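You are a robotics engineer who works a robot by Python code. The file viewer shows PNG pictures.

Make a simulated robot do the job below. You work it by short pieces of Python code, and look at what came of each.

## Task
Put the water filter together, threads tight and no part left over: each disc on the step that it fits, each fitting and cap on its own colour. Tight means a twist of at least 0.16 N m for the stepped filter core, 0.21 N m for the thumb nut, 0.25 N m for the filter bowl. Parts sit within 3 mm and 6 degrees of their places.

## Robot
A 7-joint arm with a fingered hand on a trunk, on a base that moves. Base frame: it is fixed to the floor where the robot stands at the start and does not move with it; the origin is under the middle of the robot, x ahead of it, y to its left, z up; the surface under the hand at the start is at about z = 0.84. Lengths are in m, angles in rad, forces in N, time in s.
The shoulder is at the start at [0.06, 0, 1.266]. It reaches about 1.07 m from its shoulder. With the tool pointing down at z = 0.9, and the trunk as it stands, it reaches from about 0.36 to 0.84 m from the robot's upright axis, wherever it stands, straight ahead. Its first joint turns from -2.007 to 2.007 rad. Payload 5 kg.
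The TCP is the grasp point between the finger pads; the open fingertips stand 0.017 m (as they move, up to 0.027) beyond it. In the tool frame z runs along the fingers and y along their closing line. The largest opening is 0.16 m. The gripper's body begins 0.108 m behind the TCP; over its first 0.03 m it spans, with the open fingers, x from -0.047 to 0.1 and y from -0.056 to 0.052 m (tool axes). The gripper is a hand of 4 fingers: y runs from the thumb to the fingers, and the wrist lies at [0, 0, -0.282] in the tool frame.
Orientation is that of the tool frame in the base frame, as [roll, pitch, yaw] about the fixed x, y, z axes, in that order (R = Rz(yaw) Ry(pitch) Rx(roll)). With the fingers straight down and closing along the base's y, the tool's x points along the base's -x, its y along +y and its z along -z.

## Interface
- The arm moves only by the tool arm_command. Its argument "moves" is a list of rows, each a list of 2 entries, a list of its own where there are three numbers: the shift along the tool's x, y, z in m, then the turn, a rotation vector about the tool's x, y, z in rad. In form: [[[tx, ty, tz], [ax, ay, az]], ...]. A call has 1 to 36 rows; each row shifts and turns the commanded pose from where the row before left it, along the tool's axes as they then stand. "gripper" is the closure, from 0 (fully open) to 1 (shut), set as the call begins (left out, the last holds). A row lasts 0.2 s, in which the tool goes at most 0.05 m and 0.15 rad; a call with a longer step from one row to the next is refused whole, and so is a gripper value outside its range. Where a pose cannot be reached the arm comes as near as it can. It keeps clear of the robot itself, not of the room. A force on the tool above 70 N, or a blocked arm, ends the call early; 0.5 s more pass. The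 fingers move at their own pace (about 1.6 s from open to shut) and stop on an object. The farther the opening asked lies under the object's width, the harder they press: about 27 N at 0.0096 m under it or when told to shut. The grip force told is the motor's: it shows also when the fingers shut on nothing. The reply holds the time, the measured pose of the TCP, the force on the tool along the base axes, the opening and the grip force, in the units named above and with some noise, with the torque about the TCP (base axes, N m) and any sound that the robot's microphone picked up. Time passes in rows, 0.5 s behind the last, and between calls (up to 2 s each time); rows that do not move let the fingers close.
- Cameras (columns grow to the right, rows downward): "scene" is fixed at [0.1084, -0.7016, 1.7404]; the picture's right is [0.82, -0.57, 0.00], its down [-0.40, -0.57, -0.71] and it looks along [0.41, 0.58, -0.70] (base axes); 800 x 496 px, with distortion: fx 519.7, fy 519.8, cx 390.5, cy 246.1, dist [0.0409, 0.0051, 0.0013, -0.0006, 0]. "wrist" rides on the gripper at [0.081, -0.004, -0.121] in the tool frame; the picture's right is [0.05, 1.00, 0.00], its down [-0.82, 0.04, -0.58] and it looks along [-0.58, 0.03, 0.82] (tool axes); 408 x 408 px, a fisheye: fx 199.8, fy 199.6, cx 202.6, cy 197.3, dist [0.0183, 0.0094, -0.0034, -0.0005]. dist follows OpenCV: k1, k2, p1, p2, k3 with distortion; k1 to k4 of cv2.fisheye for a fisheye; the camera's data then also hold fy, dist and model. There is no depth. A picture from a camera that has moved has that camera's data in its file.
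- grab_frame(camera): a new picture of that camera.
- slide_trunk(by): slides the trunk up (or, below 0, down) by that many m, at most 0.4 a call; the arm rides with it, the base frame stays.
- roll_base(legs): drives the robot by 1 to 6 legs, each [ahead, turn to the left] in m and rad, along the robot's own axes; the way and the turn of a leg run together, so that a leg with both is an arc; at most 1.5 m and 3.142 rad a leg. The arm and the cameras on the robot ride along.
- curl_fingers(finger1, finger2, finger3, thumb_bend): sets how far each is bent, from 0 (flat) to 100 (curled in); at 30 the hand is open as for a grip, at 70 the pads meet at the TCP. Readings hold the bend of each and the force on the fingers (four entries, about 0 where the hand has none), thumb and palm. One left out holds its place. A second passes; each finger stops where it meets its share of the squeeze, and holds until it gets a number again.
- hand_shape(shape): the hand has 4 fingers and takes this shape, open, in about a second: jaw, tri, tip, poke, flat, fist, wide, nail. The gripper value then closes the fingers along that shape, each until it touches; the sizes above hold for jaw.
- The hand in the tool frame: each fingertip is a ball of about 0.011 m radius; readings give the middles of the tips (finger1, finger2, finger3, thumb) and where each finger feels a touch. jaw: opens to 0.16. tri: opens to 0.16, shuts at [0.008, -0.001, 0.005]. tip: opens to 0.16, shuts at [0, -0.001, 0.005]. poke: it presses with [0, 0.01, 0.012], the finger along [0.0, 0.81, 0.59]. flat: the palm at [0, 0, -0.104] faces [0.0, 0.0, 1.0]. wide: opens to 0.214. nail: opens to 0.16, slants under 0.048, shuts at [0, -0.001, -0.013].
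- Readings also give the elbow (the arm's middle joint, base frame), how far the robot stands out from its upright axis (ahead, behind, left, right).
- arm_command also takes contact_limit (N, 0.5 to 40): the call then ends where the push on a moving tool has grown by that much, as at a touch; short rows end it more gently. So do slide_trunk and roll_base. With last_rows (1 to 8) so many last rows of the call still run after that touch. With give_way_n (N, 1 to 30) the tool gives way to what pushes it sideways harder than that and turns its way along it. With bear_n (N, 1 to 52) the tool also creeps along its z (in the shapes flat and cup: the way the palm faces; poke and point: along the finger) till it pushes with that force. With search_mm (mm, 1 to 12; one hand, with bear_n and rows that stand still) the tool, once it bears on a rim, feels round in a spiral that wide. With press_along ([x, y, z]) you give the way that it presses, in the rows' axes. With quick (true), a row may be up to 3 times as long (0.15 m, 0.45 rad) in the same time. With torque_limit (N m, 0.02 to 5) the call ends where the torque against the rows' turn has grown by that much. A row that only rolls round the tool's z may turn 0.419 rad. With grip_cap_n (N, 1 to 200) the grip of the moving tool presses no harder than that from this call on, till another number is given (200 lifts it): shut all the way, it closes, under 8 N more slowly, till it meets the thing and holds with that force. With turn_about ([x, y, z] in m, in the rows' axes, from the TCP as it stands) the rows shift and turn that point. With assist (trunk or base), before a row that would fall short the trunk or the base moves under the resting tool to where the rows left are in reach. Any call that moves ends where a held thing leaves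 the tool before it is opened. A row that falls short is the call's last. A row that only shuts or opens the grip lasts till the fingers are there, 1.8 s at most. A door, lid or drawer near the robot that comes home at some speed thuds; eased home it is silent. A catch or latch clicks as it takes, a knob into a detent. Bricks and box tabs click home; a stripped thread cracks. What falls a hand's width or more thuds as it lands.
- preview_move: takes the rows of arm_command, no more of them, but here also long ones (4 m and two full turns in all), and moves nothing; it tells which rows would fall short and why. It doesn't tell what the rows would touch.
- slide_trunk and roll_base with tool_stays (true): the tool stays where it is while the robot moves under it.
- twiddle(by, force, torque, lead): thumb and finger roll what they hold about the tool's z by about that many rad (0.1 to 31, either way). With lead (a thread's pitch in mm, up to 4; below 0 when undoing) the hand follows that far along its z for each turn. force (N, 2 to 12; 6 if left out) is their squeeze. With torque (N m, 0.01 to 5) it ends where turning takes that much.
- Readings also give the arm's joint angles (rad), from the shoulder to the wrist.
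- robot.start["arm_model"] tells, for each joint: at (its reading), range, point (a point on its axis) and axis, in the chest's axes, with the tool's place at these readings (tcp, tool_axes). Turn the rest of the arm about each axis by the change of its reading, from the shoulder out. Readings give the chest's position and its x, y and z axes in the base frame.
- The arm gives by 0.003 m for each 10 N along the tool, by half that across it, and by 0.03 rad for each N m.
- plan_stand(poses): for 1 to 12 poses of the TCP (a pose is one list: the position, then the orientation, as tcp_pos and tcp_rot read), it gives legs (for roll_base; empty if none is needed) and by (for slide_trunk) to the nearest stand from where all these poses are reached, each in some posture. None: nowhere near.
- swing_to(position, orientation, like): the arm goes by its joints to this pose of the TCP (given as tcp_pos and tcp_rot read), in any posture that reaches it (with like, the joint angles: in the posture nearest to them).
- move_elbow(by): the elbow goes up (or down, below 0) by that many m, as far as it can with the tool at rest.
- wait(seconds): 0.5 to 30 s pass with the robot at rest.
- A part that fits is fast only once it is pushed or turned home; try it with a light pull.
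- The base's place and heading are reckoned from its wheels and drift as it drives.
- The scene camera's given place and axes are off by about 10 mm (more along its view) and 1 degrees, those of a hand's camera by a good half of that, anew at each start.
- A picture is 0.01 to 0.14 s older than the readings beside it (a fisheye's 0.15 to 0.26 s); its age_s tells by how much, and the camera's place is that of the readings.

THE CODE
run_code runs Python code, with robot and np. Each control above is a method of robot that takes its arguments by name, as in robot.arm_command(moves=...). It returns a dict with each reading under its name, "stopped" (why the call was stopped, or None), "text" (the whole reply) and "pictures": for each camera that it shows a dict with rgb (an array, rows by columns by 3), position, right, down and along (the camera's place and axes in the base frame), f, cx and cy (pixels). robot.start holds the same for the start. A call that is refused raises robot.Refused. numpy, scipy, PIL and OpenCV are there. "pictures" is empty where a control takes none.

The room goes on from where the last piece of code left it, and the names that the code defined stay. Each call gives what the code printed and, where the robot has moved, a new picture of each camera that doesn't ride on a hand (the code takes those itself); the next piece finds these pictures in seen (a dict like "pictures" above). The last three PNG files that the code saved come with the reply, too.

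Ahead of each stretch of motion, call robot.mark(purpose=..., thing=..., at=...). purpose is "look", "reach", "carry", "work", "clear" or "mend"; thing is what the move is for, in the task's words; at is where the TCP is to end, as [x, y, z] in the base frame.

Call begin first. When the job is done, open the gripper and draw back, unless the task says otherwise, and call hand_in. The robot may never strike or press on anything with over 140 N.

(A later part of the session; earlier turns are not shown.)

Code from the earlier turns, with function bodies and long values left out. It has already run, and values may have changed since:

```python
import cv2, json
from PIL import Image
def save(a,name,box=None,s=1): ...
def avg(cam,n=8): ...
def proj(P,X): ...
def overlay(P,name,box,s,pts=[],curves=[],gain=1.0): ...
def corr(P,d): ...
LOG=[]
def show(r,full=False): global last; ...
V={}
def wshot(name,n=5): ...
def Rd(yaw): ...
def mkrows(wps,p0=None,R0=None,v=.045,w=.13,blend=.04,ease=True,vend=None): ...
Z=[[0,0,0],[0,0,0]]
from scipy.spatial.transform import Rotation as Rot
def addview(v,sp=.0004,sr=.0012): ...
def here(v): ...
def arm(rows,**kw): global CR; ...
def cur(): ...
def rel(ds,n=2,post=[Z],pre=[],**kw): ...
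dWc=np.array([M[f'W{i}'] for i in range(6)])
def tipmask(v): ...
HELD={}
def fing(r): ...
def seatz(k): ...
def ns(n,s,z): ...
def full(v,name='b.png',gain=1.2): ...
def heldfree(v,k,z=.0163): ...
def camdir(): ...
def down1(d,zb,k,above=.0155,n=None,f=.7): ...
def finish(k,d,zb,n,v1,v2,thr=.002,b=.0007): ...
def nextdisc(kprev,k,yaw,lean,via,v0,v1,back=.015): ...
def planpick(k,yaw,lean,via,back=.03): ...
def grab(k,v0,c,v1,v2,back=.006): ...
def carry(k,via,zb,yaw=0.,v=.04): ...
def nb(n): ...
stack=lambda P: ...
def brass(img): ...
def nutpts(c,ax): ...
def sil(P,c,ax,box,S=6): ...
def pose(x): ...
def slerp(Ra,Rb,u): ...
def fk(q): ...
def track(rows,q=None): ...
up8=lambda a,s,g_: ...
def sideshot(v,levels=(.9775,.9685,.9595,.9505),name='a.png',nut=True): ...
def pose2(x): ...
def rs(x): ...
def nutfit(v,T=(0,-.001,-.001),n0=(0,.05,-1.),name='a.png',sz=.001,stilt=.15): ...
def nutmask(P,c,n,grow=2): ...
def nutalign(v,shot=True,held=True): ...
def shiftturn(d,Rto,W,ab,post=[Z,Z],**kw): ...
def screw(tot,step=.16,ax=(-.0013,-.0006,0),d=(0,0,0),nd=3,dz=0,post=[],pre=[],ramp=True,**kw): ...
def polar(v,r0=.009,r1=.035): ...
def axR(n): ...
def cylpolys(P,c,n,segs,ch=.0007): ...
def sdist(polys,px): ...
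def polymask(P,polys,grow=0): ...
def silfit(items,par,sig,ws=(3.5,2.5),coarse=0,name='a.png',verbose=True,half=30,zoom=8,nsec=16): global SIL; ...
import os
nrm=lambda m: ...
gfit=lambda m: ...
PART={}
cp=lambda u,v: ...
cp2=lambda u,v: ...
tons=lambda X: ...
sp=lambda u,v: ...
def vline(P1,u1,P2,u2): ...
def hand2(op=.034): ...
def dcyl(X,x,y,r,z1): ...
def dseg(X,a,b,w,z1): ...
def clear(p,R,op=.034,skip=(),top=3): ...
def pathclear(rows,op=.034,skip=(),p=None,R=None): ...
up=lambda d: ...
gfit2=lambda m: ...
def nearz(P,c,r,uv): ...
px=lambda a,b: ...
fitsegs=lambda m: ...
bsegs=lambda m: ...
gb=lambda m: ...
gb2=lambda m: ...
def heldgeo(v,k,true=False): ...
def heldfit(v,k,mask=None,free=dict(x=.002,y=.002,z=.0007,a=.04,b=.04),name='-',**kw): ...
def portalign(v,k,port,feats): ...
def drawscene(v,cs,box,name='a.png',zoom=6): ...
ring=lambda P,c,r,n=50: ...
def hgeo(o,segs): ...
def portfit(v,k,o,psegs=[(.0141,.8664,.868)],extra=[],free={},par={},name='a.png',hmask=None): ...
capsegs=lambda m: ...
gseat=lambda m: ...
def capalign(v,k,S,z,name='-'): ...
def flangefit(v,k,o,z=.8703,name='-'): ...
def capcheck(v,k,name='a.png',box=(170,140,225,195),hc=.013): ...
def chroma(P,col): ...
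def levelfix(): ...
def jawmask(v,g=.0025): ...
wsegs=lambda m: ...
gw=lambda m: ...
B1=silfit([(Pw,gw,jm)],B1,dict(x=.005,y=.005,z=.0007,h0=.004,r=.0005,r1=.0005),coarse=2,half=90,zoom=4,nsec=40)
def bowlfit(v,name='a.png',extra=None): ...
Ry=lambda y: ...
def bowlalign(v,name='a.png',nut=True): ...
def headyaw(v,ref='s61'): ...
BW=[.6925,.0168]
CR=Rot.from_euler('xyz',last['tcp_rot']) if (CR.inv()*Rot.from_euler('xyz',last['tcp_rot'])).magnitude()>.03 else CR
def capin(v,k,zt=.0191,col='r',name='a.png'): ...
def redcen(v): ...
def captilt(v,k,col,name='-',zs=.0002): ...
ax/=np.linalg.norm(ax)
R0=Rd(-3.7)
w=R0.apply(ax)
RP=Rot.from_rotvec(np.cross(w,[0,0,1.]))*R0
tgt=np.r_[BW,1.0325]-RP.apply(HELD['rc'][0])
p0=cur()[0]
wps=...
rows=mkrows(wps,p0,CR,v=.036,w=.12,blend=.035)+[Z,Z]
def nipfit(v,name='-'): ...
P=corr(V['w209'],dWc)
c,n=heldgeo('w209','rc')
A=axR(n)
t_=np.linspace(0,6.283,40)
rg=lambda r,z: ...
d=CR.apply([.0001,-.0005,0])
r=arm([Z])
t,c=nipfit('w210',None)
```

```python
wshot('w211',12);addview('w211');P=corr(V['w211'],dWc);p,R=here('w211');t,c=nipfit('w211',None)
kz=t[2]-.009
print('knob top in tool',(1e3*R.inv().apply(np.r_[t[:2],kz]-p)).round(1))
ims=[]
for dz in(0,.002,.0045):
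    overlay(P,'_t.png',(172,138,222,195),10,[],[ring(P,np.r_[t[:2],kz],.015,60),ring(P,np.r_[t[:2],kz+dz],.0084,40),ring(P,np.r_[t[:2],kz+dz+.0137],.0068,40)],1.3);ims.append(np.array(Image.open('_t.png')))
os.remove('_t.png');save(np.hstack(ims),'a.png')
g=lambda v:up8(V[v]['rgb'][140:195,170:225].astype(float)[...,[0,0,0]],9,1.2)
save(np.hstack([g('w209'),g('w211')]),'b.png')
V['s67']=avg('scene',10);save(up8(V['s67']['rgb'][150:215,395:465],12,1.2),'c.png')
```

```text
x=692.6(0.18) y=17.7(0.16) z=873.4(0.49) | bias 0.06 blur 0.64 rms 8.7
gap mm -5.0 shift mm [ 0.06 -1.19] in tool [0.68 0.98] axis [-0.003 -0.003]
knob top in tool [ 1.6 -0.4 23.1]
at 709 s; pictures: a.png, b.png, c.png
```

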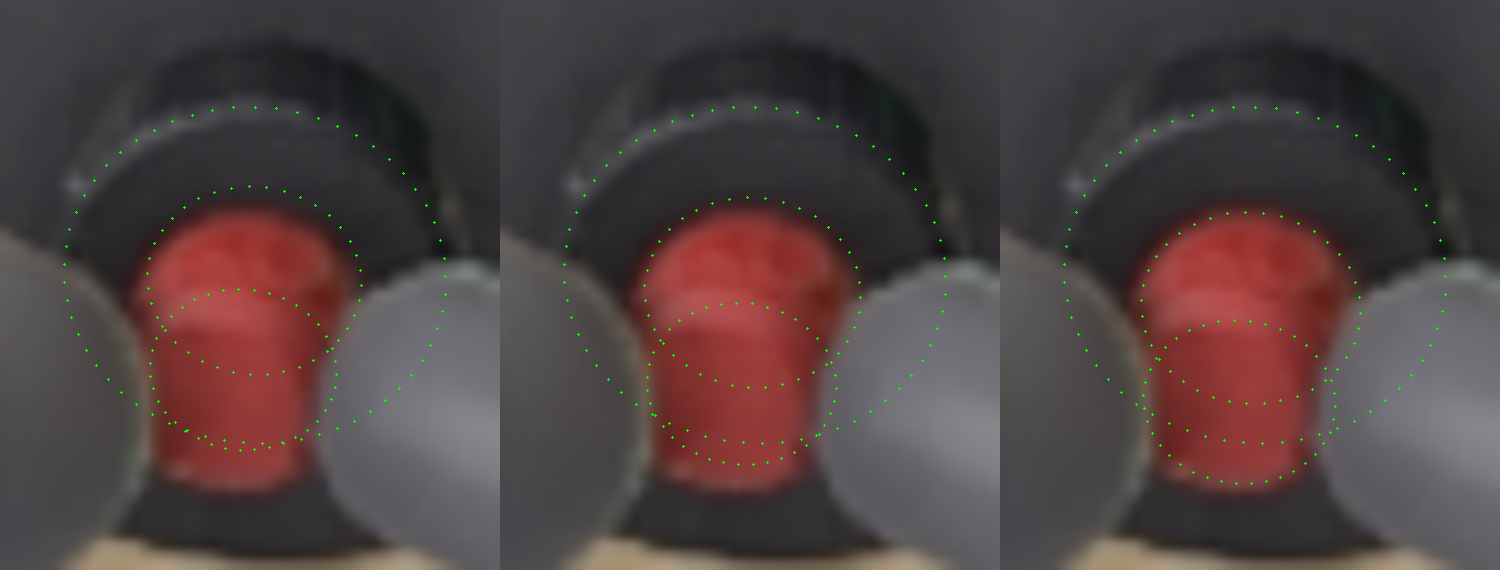

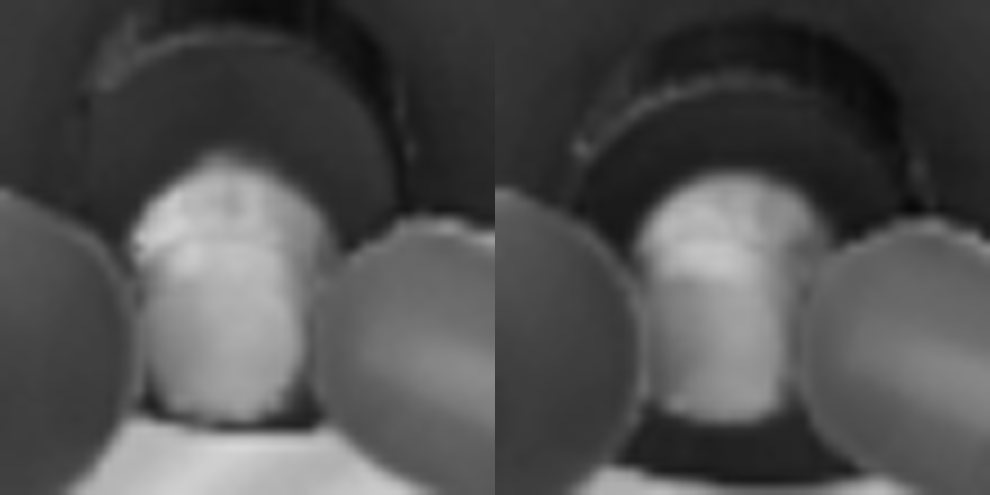

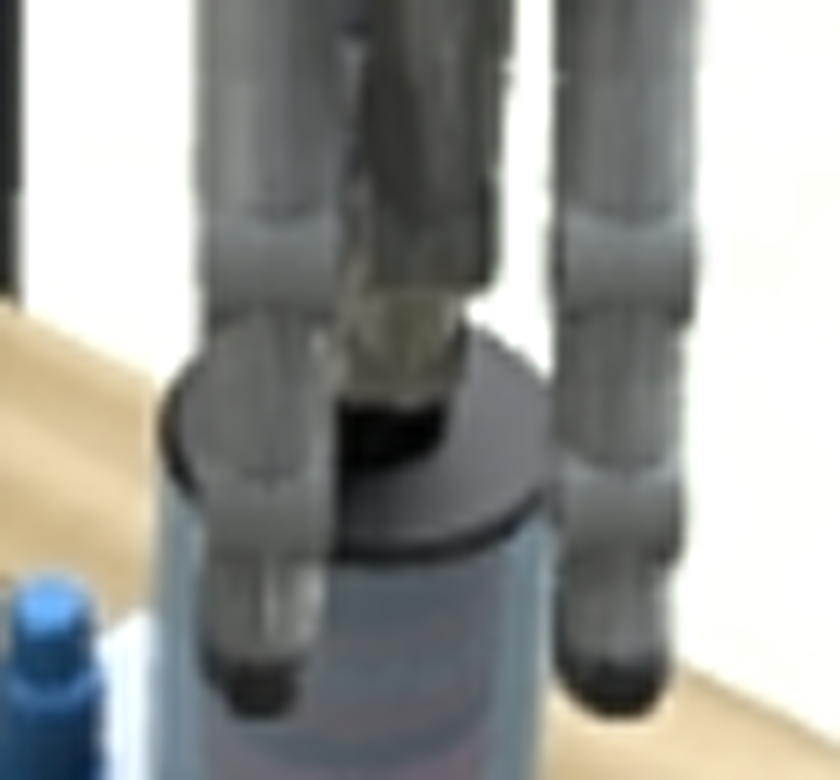

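```python
import inspect
print(last['text'])
print(cur())
```

```text
clock: 709.4
tcp_pos: [0.6916, 0.0168, 1.0412]
tcp_rot: [-3.11, 0.03, -0.553]
contact_force: [0.1, -0.2, 1.2]
mean force: [-0.27, -0.21, 1.97]
moment: [0.01, 0.02, 0.0]
opening: 0.0133
grasp_force: 4.3
shape: tip
bend: [11.0, 68.0, 18.0, 66.0]
finger forces: [0.1, 3.2, 0.0, 0.0, 3.2, 0.0]
fingertips: [[0.0299, 0.1136, -0.005], [-0.0002, 0.0151, 0.0059], [-0.0299, 0.1057, -0.0007], [-0.0001, -0.0186, 0.0034]]
touch: [-, [0.0008, 0.0057, 0.0072], -, [0.0002, -0.0105, 0.0092]]
joint angles: [-0.538, 0.33, -0.178, 1.473, -0.379, 1.614, 1.66]
elbow: [0.3023, -0.007, 1.3713]
joints allow a turn about the tool's z of: [1.396, -4.887]
trunk travel left (down, up): [-0.628, 0.362]
robot x, y, heading: [0.0886, -0.0161, -0.33]
stands out: [0.673, 0.302, 0.345, 0.345]
chest position: [0.0857, -0.0143, 1.0193]
chest axes: [[0.9456, -0.3254, 0.0], [0.3254, 0.9456, -0.0001], [0.0, 0.0001, 1.0]]
stops so far: 1
(array([0.6916, 0.0168, 1.0412]), Rotation.from_matrix(array([[ 0.8488, -0.5286, -0.0093],
                            [-0.5279, -0.8483,  0.0417],
                            [-0.03  , -0.0305, -0.9991]])))
at 709 s; pictures: none, as the robot has not moved
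```

```python
P=wshot('w212',8)
S=avg('scene',12); V['s68']=S
from PIL import Image
def crop(img,x0,y0,x1,y1,k,name):
    im=Image.fromarray(np.clip(img,0,255).astype(np.uint8)).crop((x0,y0,x1,y1)).resize(((x1-x0)*k,(y1-y0)*k),Image.BICUBIC); im.save(name)
crop(P['rgb'],130,130,280,280,6,'w212.png')
crop(S['rgb'],0,0,800,496,2,'s68.png')
```

```text
at 709 s; pictures: w212.png, s68.png
```

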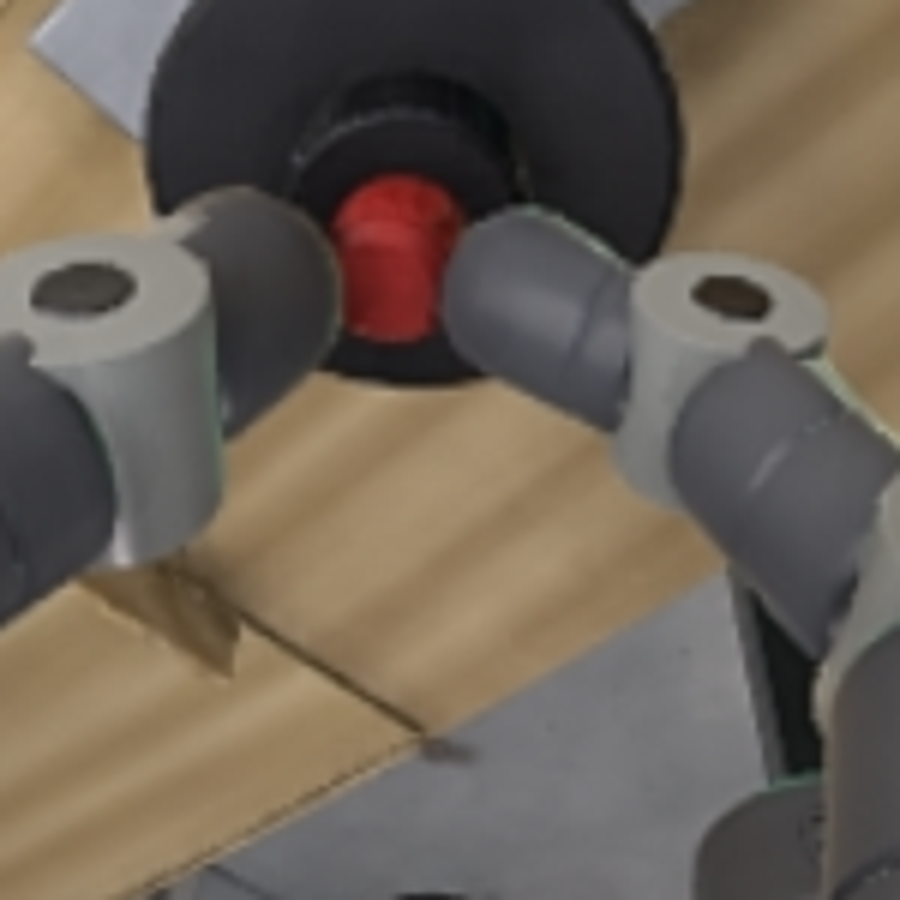

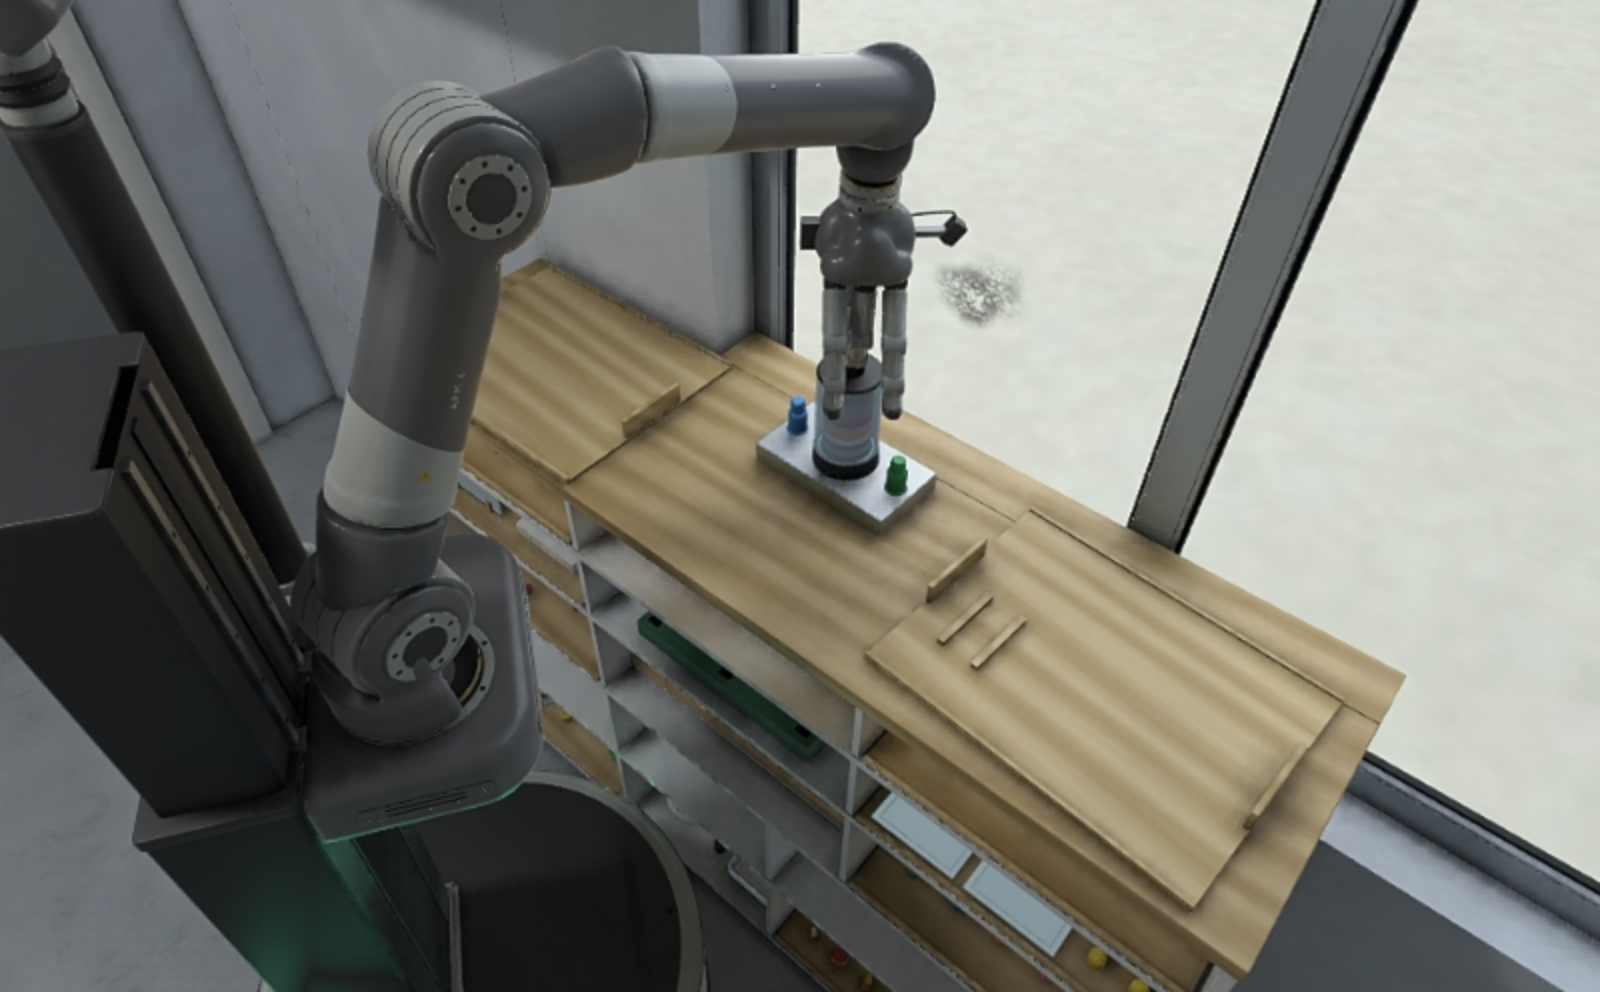

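```python
idx=[i for i,r in enumerate(LOG) if 'snap' in r.get('text','')]
print(idx,len(LOG))
def pr(i):
    r=LOG[i]; ex=[l for l in r['text'].split('\n') if l.startswith(('heard','mean','touch','stopped'))]
    print(i,r['clock'],r['tcp_pos'],r['contact_force'],r['opening'],r['grasp_force'],r['stopped'],ex)
for j in idx:
    for i in range(j-4,j+3): pr(i)
    print()
for i in range(len(LOG)-12,len(LOG)): pr(i)
crop(P['rgb'],165,135,230,200,14,'w212.png')
print(HELD['rc']); print(PART.get('rc'))
```

```text
]
205 530.0 [0.7122, -0.0588, 0.8993] [1.1, -1.4, -0.9] 0.0212 9.7 stopped in row 7: the force on the tool changed by as much as was asked; the commanded pose now lies on the row's line, as far along as the tool got ['touch: [-, [0.0001, 0.0118, 0.0047], -, [-0.0002, -0.0107, 0.0041]]', "stopped in row 7: the force on the tool changed by as much as was asked; the commanded pose now lies on the row's line, as far along as the tool got"]
206 530.4 [0.7119, -0.0586, 0.8992] [2.6, -2.1, -0.4] 0.0212 9.9 None ['mean force: [1.51, -1.28, -0.08]', 'touch: [-, [-0.0006, 0.0115, 0.0054], -, [0.0006, -0.0107, 0.0044]]']
207 532.0 [0.712, -0.0599, 0.8947] [0.0, -0.7, 3.5] 0.0212 9.9 stopped in row 5: the force on the tool changed by as much as was asked; the commanded pose now lies on the row's line, as far along as the tool got ['touch: [-, [-0.0003, 0.0135, 0.0046], -, [0.0004, -0.0108, 0.0042]]', 'heard: snap', "stopped in row 5: the force on the tool changed by as much as was asked; the commanded pose now lies on the row's line, as far along as the tool got"]
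208 532.3 [0.7118, -0.0598, 0.8949] [2.3, -1.8, 0.6] 0.0213 10.0 None ['mean force: [0.84, -1.16, 2.22]', 'touch: [-, [0.0008, 0.0119, 0.0045], -, [0.0007, -0.0111, 0.0034]]']
209 533.4 [0.712, -0.0596, 0.8942] [2.3, -1.0, 8.0] 0.0211 14.8 None ['mean force: [2.37, -1.35, 6.7]', 'touch: [-, [-0.0006, 0.0135, 0.0049], -, [0.0002, -0.011, 0.0036]]']

218 548.0 [0.7106, -0.0589, 0.9255] [-0.9, -0.8, 0.0] 0.0145 7.0 stopped in row 6: the force on the tool changed by as much as was asked; the commanded pose now lies on the row's line, as far along as the tool got ['touch: [-, [0.0003, 0.008, 0.0063], -, [-0.0008, -0.0094, 0.0053]]', "stopped in row 6: the force on the tool changed by as much as was asked; the commanded pose now lies on the row's line, as far along as the tool got"]
219 548.3 [0.7105, -0.0589, 0.9256] [-1.3, 0.1, 0.9] 0.0145 5.9 None ['mean force: [-0.71, 0.13, -0.4]', 'touch: [-, [0.0005, 0.0082, 0.0061], -, [0.0004, -0.009, 0.0048]]']
220 549.8 [0.7121, -0.0594, 0.9162] [-0.8, -0.1, 5.5] 0.0145 11.0 None ['touch: [-, [-0.0001, 0.0092, 0.0042], -, [-0.0009, -0.0085, 0.0047]]']
221 550.0 [0.7121, -0.0593, 0.9162] [-0.6, 0.1, 5.5] 0.0146 10.9 None ['mean force: [-1.4, 0.22, 4.66]', 'touch: [-, [-0.0006, 0.0095, 0.0049], -, [-0.0002, -0.0091, 0.004]]']
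222 551.4 [0.7116, -0.0593, 0.915] [-1.5, -0.4, 10.2] 0.0147 14.3 None ['mean force: [-1.49, 0.36, 9.79]', 'touch: [-, [-0.0002, 0.0095, 0.0041], -, [0.0002, -0.0094, 0.0042]]', 'heard: snap']
223 552.5 [0.7108, -0.06, 0.9171] [-0.1, 2.6, 0.9] 0.014 15.5 None ['mean force: [-0.13, 1.74, 0.83]', 'touch: [-, [0.0005, 0.01, 0.0058], -, [-0.0005, -0.009, 0.0041]]']
224 553.2 [0.7105, -0.06, 0.9175] [-0.6, 1.4, -3.3] 0.0133 15.2 None ['mean force: [0.02, 1.1, -3.71]', 'touch: [-, [0.0001, 0.009, 0.0064], -, [-0.0006, -0.0087, 0.0048]]']

229 569.2 [0.6706, 0.0942, 0.9131] [0.5, 0.0, -0.9] 0.0213 10.4 None ['touch: [-, [0.0005, 0.0107, 0.0047], -, [-0.0003, -0.0122, 0.0041]]']
230 569.5 [0.6706, 0.0944, 0.9134] [0.0, -0.9, 0.2] 0.0213 10.2 None ['mean force: [-0.07, 0.27, -0.06]', 'touch: [-, [0.0, 0.011, 0.0052], -, [-0.0001, -0.0122, 0.0048]]']
231 571.1 [0.674, 0.0938, 0.8963] [-1.5, 0.3, 0.5] 0.0213 10.0 None ['touch: [-, [-0.0002, 0.0113, 0.0046], -, [0.0, -0.012, 0.004]]']
232 571.4 [0.6739, 0.0938, 0.8964] [-1.1, -0.5, 1.5] 0.0213 9.9 None ['mean force: [-0.76, 0.07, -0.05]', 'touch: [-, [-0.0004, 0.011, 0.0054], -, [0.0001, -0.0121, 0.0036]]']
233 573.3 [0.6737, 0.0949, 0.891] [-1.2, -0.3, 2.3] 0.0205 14.7 stopped in row 7: the force on the tool changed by as much as was asked; the commanded pose now lies on the row's line, as far along as the tool got ['mean force: [-0.92, 1.11, 10.01]', 'touch: [-, [0.0005, 0.0128, 0.0063], -, [0.0, -0.0127, 0.0034]]', 'heard: snap', "stopped in row 7: the force on the tool changed by as much as was asked; the commanded pose now lies on the row's line, as far along as the tool got"]
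234 574.1 [0.6737, 0.094, 0.8925] [-1.5, 0.7, -3.6] 0.02 14.7 None ['mean force: [-0.1, 0.06, -4.2]', 'touch: [-, [0.0002, 0.0121, 0.0058], -, [0.0, -0.012, 0.0043]]']
235 579.7 [0.649, -0.5608, 0.8998] [-0.8, 0.2, 0.3] 0.0337 0.1 None ['mean force: [0.79, -0.62, -0.49]']

242 592.6 [0.6726, 0.0953, 0.9218] [0.3, 0.4, -0.3] 0.0149 3.2 None ['touch: [-, [-0.0022, 0.0082, 0.007], -, [-0.0026, -0.0082, 0.0047]]']
243 592.9 [0.6726, 0.0954, 0.9216] [0.0, 0.0, 0.4] 0.0149 2.5 None ['mean force: [-0.23, 0.29, -0.08]', 'touch: [-, [-0.0018, 0.0085, 0.0066], -, [-0.0022, -0.0088, 0.0045]]']
244 594.3 [0.6723, 0.095, 0.9183] [-0.4, 1.9, 1.9] 0.0134 12.0 stopped in row 5: the force on the tool changed by as much as was asked; the commanded pose now lies on the row's line, as far along as the tool got ['mean force: [-2.0, 2.18, 3.58]', 'touch: [-, [-0.0023, 0.0086, 0.006], -, [-0.0022, -0.0091, 0.0039]]', "stopped in row 5: the force on the tool changed by as much as was asked; the commanded pose now lies on the row's line, as far along as the tool got"]
245 595.7 [0.6732, 0.095, 0.9162] [-2.6, 1.4, 8.9] 0.0137 14.4 None ['mean force: [-2.87, 0.99, 8.55]', 'touch: [-, [-0.002, 0.0077, 0.0065], -, [-0.0014, -0.009, 0.004]]']
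246 596.9 [0.6724, 0.0959, 0.9152] [-4.7, 1.4, 10.3] 0.0137 17.0 None ['mean force: [-3.25, 1.67, 10.65]', 'touch: [-, [-0.0025, 0.009, 0.0048], -, [-0.0024, -0.0089, 0.0046]]', 'heard: snap']
247 598.0 [0.6719, 0.0976, 0.9167] [-2.7, 1.6, -1.4] 0.0131 11.4 None ['mean force: [-1.85, 2.36, -1.47]', 'touch: [-, [-0.0018, 0.0093, 0.0068], -, [-0.0011, -0.0089, 0.004]]']
248 602.4 [0.6591, -0.3722, 1.0343] [0.4, -0.7, -0.1] 0.0505 0.2 None []

277 687.7 [0.6934, 0.0158, 0.9837] [-0.4, -0.7, 8.4] 0.0644 21.9 None ['mean force: [-0.47, -1.14, 7.94]', 'touch: [[0.0253, 0.0287, 0.0063], [-0.0006, 0.0388, 0.0062], [-0.0247, 0.0303, 0.0067], [-0.0012, -0.0394, 0.0042]]']
278 689.1 [0.6926, 0.0162, 0.9796] [-0.9, 0.7, 0.0] 0.159 0.0 None []
279 693.3 [0.4882, 0.5537, 0.9042] [0.0, -0.5, 0.4] 0.0968 0.0 None ['mean force: [0.13, 0.04, 0.06]']
280 695.4 [0.491, 0.551, 0.8663] [0.0, 0.8, 1.4] 0.0279 0.0 None ['touch: [-, -, -, [0.0041, -0.0291, 0.0189]]']
281 695.9 [0.4909, 0.5509, 0.8664] [-0.3, -0.1, 1.5] 0.0274 0.1 None ['mean force: [0.18, -0.29, 0.56]', 'touch: [-, -, -, [0.0033, -0.0295, 0.0187]]']
282 696.8 [0.491, 0.5516, 0.8644] [0.0, -0.6, 1.6] 0.0268 0.0 None ['mean force: [0.17, -0.86, 2.61]', 'touch: [-, -, -, [0.0014, -0.0297, 0.0185]]']
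283 698.7 [0.4895, 0.5533, 0.8656] [0.3, 0.3, 0.5] 0.0139 6.0 None ['mean force: [0.44, 0.19, 1.04]', 'touch: [-, [0.0011, 0.0073, 0.0062], -, [0.0014, -0.0107, 0.009]]']
284 699.9 [0.4906, 0.5529, 0.8777] [0.3, 0.3, 0.9] 0.0138 5.8 None ['mean force: [0.14, 0.18, 0.26]', 'touch: [-, [0.0011, 0.0067, 0.0062], -, [-0.0001, -0.0103, 0.0074]]']
285 701.9 [0.4905, 0.5529, 0.8774] [0.1, 0.6, 0.1] 0.0138 6.0 None ['mean force: [-0.14, 0.14, -0.04]', 'touch: [-, [0.0005, 0.0073, 0.006], -, [-0.0005, -0.0108, 0.0071]]']
286 707.0 [0.6913, 0.0142, 1.0518] [0.2, 0.5, 0.5] 0.0145 2.8 None ['mean force: [-0.12, -0.09, -0.15]', 'touch: [-, [0.0017, 0.0073, 0.0069], -, [0.001, -0.0104, 0.0072]]']
287 708.7 [0.6916, 0.0168, 1.0413] [-0.2, -0.5, 1.5] 0.0132 4.1 stopped in row 5: the force on the tool changed by as much as was asked; the commanded pose now lies on the row's line, as far along as the tool got ['touch: [-, [0.001, 0.0066, 0.0085], -, [0.0006, -0.0103, 0.0108]]', "stopped in row 5: the force on the tool changed by as much as was asked; the commanded pose now lies on the row's line, as far along as the tool got"]
288 709.4 [0.6916, 0.0168, 1.0412] [0.1, -0.2, 1.2] 0.0133 4.3 None ['mean force: [-0.27, -0.21, 1.97]', 'touch: [-, [0.0008, 0.0057, 0.0072], -, [0.0002, -0.0105, 0.0092]]']
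(array([ 0.0008, -0.0015,  0.0191]), array([-0.03  , -0.03  , -0.9991]))
{'x': np.float64(0.48945803334450383), 'y': np.float64(0.5532802094239518), 'z': 0.846, 'r': 0.0084, 'h': 0.0137, 'a': 0.0, 'b': 0.0}
at 709 s; pictures: w212.png
```

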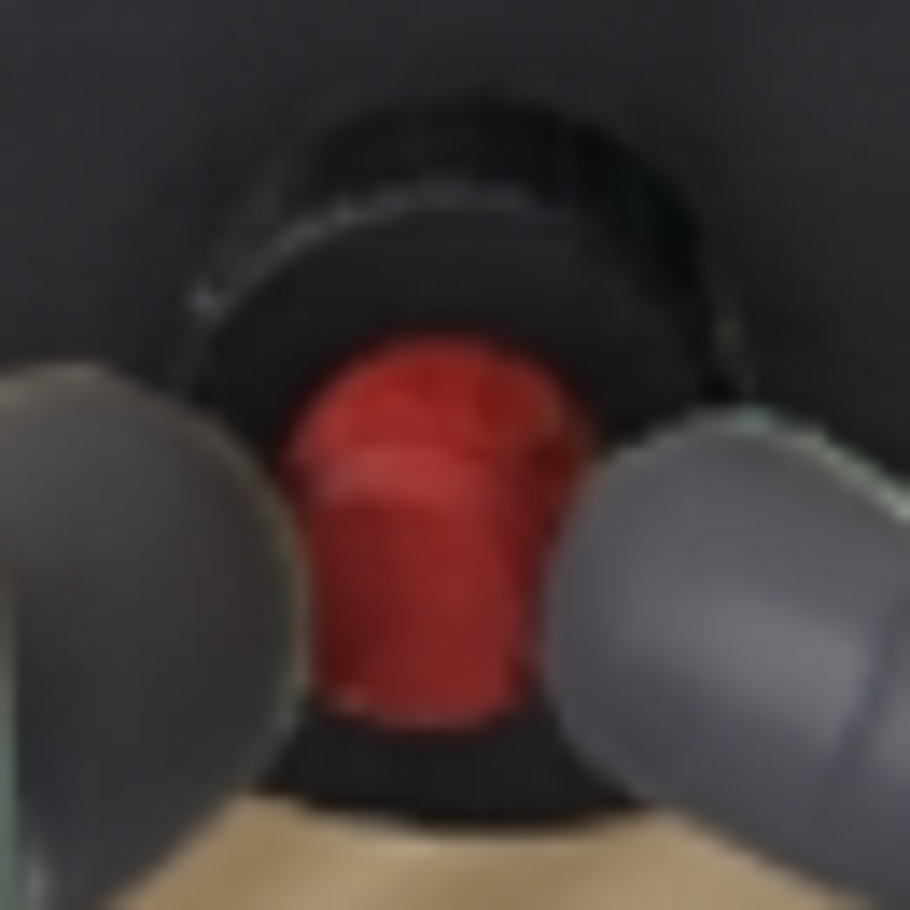

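```python
robot.mark(purpose='work',thing='red cap',at=[0.6918,0.0160,1.038])
d=CR.apply([0.0005,0.0008,0]); d[2]=-0.003
r=rel([d],n=3,post=[Z,Z],gripper=1.,grip_cap_n=15)
fing(r)
P=wshot('w213',6)
crop(P['rgb'],165,135,230,200,14,'w213.png')
```

```text
t 710.7 pos [0.6935, 0.0158, 1.04] rot [-3.106, 0.031, -0.556] F [-1.3, 1.6, 5.8] M [0.06, 0.04, -0.01] op 0.0121 gf 15.0  
   > mean force: [-1.34, 1.42, 6.79]
   > touch: [-, [0.0005, 0.0062, 0.0072], -, [-0.0017, -0.0105, 0.0081]]
   > stops so far: 1
  tips [0.0006, 0.0128, 0.0065] [0.0, -0.0177, 0.0029] spare z 0.0039 ff [0.1, 13.2, 0.1, 0.0, 14.0, 0.0] touch [None, [0.0005, 0.0062, 0.0072], None, [-0.0017, -0.0105, 0.0081]]
at 711 s; pictures: scene, w213.png
```

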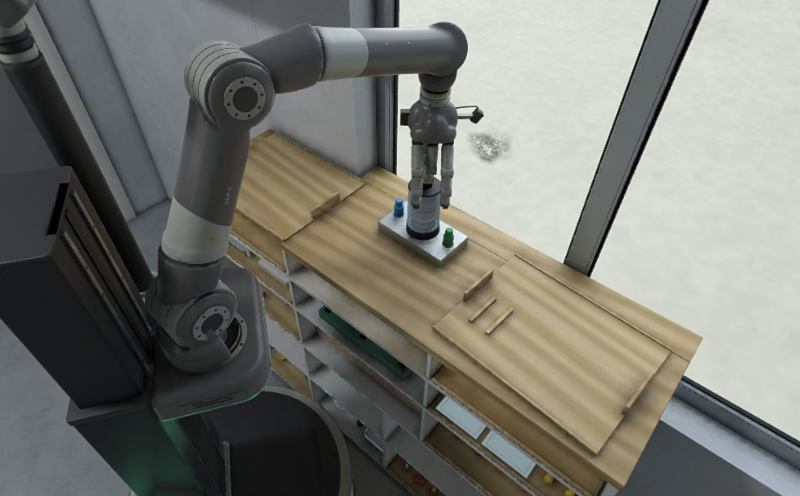

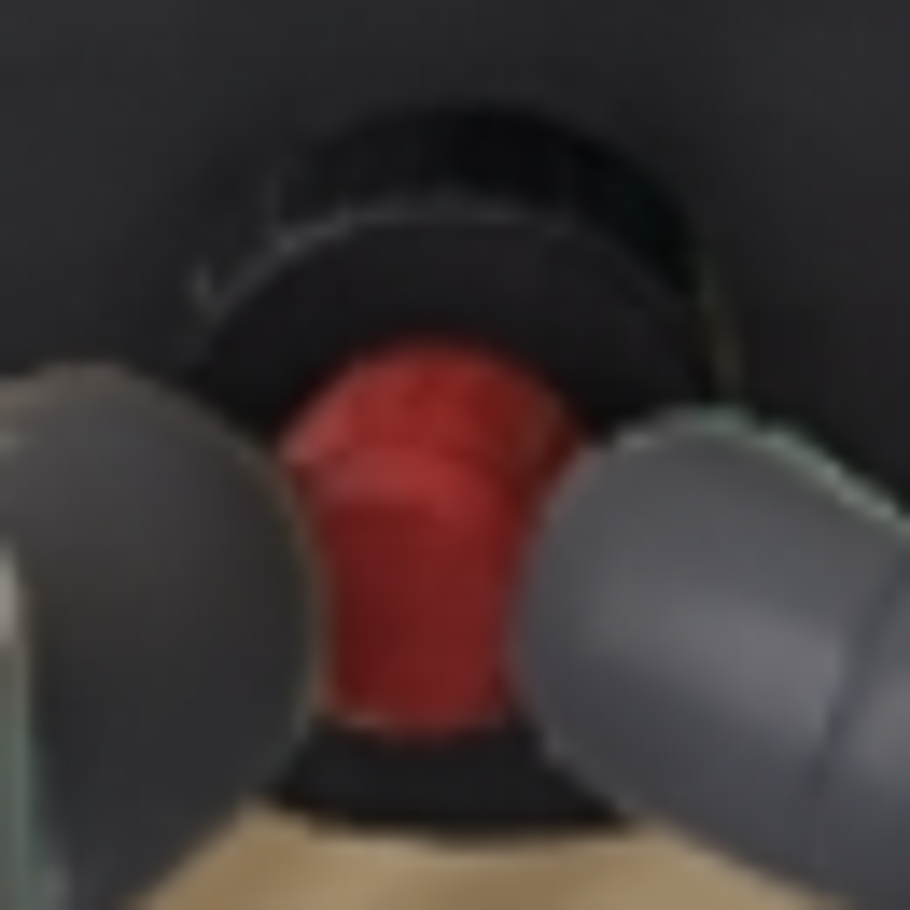

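```python
r=rel([[-0.0005,0.0005,-0.002]],n=3,post=[Z,Z],gripper=1.,grip_cap_n=17)
fing(r)
P=wshot('w214',6)
crop(P['rgb'],165,135,230,200,14,'w214.png')
```

```text
t 711.8 pos [0.6932, 0.0158, 1.0397] rot [-3.105, 0.028, -0.555] F [-0.1, 2.2, 9.1] M [0.06, -0.04, 0.01] op 0.0122 gf 16.9  
   > mean force: [0.4, 1.36, 8.28]
   > touch: [-, [0.0004, 0.0057, 0.0069], -, [-0.0014, -0.0103, 0.0083]]
   > stops so far: 1
  tips [0.0006, 0.0128, 0.0065] [0.0, -0.0177, 0.0029] spare z 0.004 ff [0.1, 14.6, 0.0, 0.0, 17.2, 0.0] touch [None, [0.0004, 0.0057, 0.0069], None, [-0.0014, -0.0103, 0.0083]]
at 712 s; pictures: scene, w214.png
```

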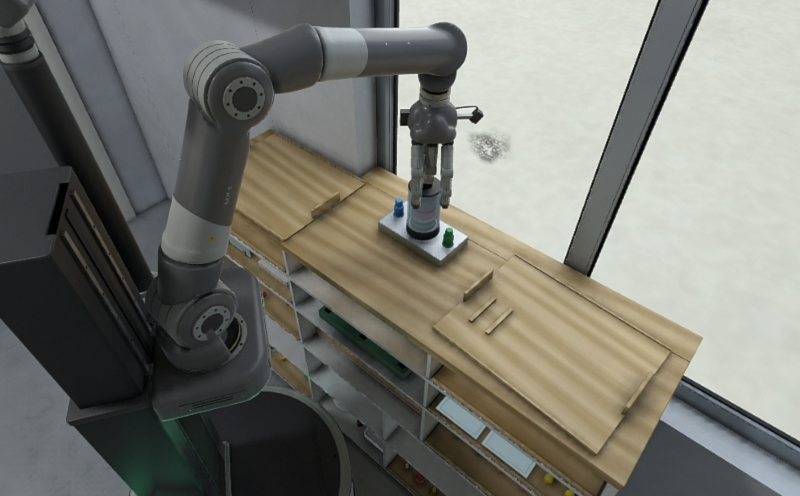

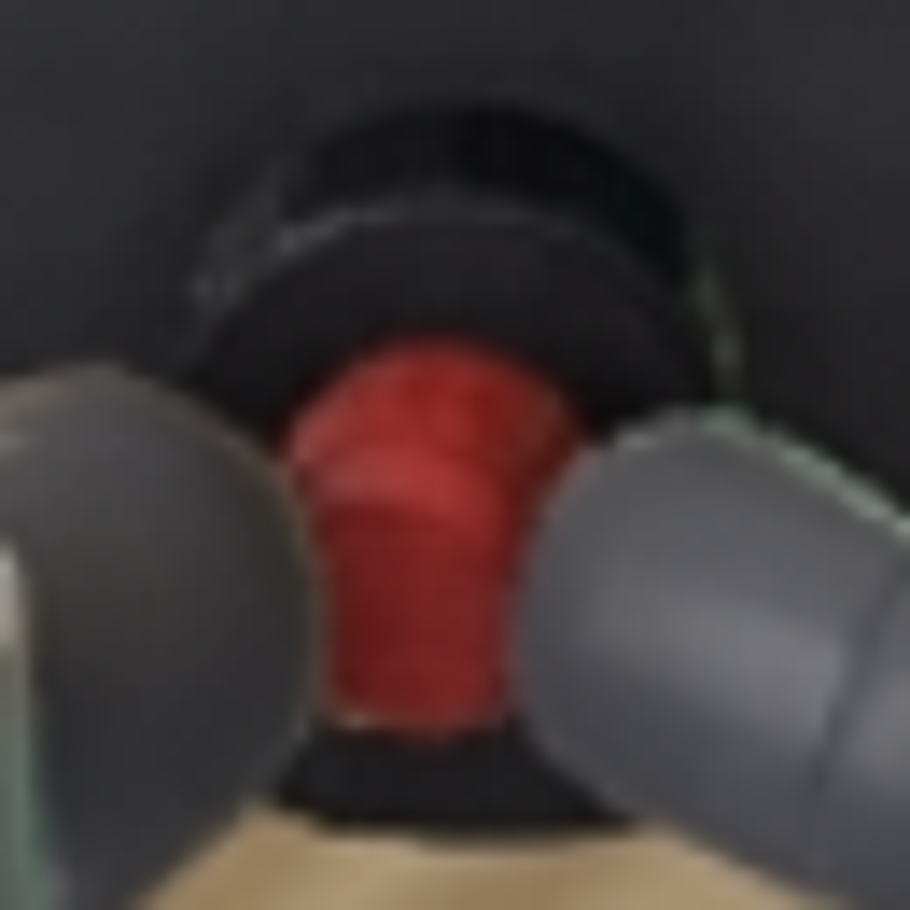

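```python
r=rel([[0,0.0004,-0.002]],n=3,post=[Z,Z],gripper=1.,grip_cap_n=17)
fing(r)
P=wshot('w215',6)
crop(P['rgb'],165,135,230,200,14,'w215.png')
```

```text
t 712.9 pos [0.6917, 0.0163, 1.041] rot [-3.105, 0.027, -0.554] F [-2.3, 0.4, 12.2] M [0.07, -0.02, 0.02] op 0.0122 gf 16.8  
   > mean force: [-2.24, 0.59, 12.53]
   > touch: [-, [0.0009, 0.0063, 0.007], -, [-0.0002, -0.01, 0.0085]]
   > stops so far: 1
  tips [-0.0003, 0.0142, 0.0065] [0.0, -0.0177, 0.0029] spare z 0.004 ff [0.0, 17.5, 0.0, 0.0, 18.5, 0.0] touch [None, [0.0009, 0.0063, 0.007], None, [-0.0002, -0.01, 0.0085]]
at 713 s; pictures: scene, w215.png
```

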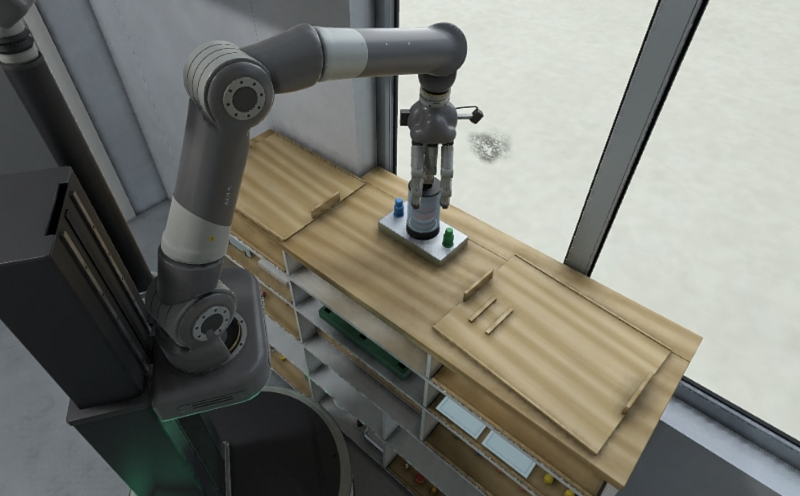

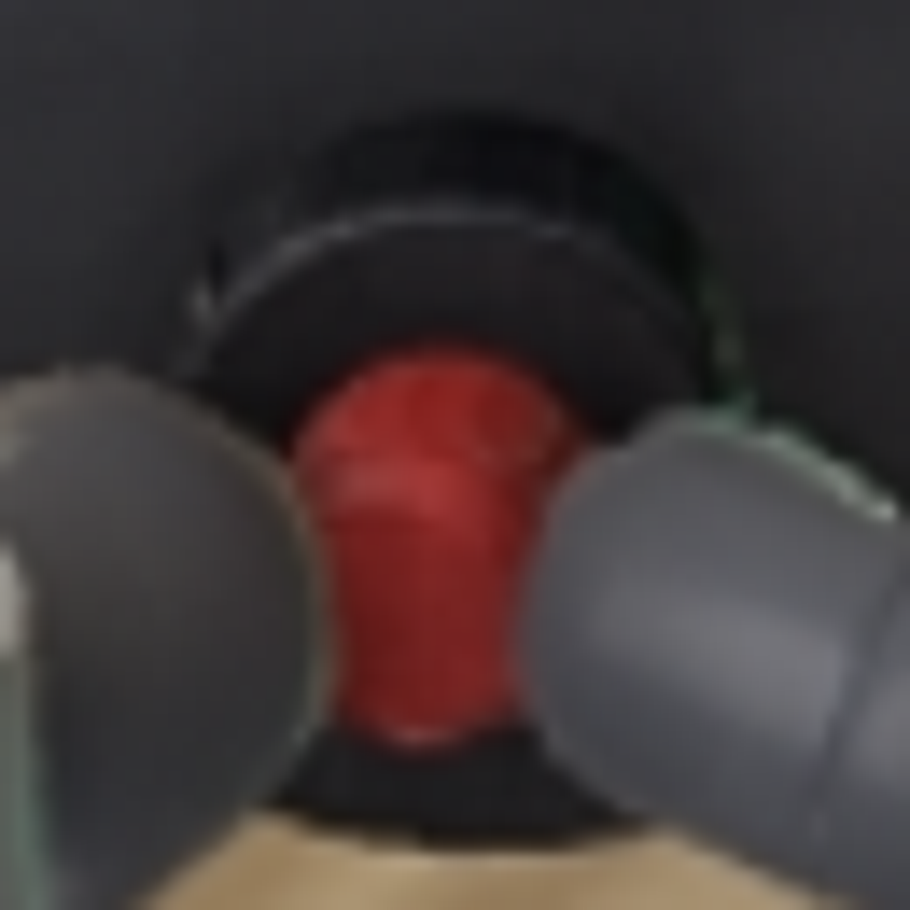

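```python
print([k for k in V.keys()][-30:])
ims=[]
for k in ['w208','w209','w210','w211','w213','w215']:
    if k in V:
        print(k,V[k]['r']['tcp_pos'],V[k]['r']['tcp_rot'],V[k]['r']['opening'])
        a=V[k]['rgb'][125:205,160:240]
        ims.append(cv2.resize((255*(a/255.)**(1/1.5)).astype(np.uint8),None,fx=6,fy=6,interpolation=cv2.INTER_CUBIC))
while len(ims)<6: ims.append(np.zeros_like(ims[0]))
Image.fromarray(np.vstack([np.hstack(ims[:3]),np.hstack(ims[3:])])).save('cmp.png')
```

```text
['s55', 'w200', 's56', 's57', 's58', 's59', 's60', 's61', 's62', 's63', 's64', 's65', 'w201', 's66', 'w202', 'w203', 'w204', 'w205', 'w206', 'w207', 'w208', 'w209', 'w210', 'w211', 's67', 'w212', 's68', 'w213', 'w214', 'w215']
w208 [0.4905, 0.5529, 0.8774] [3.132, 0.004, -0.639] 0.0138
w209 [0.6913, 0.0142, 1.0518] [-3.11, 0.03, -0.553] 0.0145
w210 [0.6916, 0.0168, 1.0412] [-3.11, 0.03, -0.553] 0.0133
w211 [0.6916, 0.0168, 1.0412] [-3.11, 0.03, -0.553] 0.0133
w213 [0.6935, 0.0158, 1.04] [-3.106, 0.031, -0.556] 0.0121
w215 [0.6917, 0.0163, 1.041] [-3.105, 0.027, -0.554] 0.0122
at 713 s; pictures: cmp.png
```

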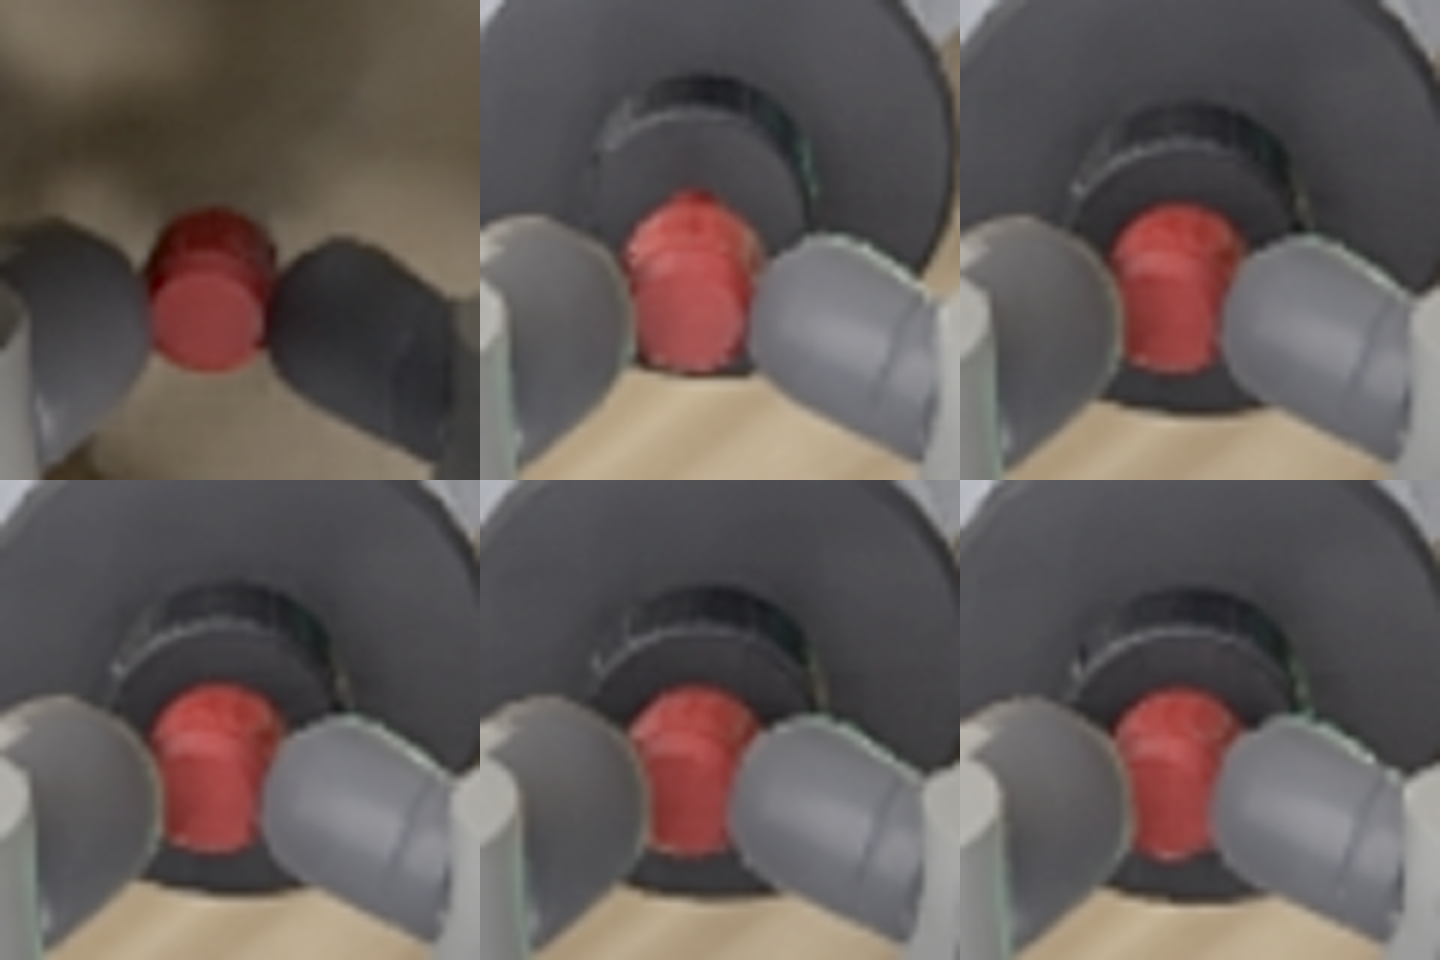

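```python
def cutp(k,pt,half,z,g=1.5):
    P=corr(V[k],dWc);u=proj(P,np.array([pt]))[0].round().astype(int)
    a=P['rgb'][max(u[1]-half,0):u[1]+half,max(u[0]-half,0):u[0]+half]
    a=cv2.resize((255*(a/255.)**(1/g)).astype(np.uint8),(2*half*z,2*half*z),interpolation=cv2.INTER_CUBIC);return a
ims=[cutp('w193',[.6576,-.3711,.994],30,8),cutp('w194',[.6576,-.3711,.994],60,4),cutp('w201',[.6925,.0168,1.02],60,4),
     cutp('w203',[.4895,.5533,.853],20,12),cutp('w204',[.4895,.5533,.853],24,10),cutp('w208',[.4905,.5529,.866],24,10)]
Image.fromarray(np.vstack([np.hstack(ims[:3]),np.hstack(ims[3:])])).save('cmp.png')
ims=[cv2.resize((255*(V[k]['rgb'][125:205,160:240]/255.)**(1/1.3)).astype(np.uint8),None,fx=6,fy=6,interpolation=cv2.INTER_CUBIC) for k in ['w187','w188','w189','w190','w191','w192']]
Image.fromarray(np.vstack([np.hstack(ims[:3]),np.hstack(ims[3:])])).save('cmp2.png')
save(V['w215']['rgb'],'w215.png',None,2.5)
```

```text
at 713 s; pictures: cmp.png, cmp2.png, w215.png
```

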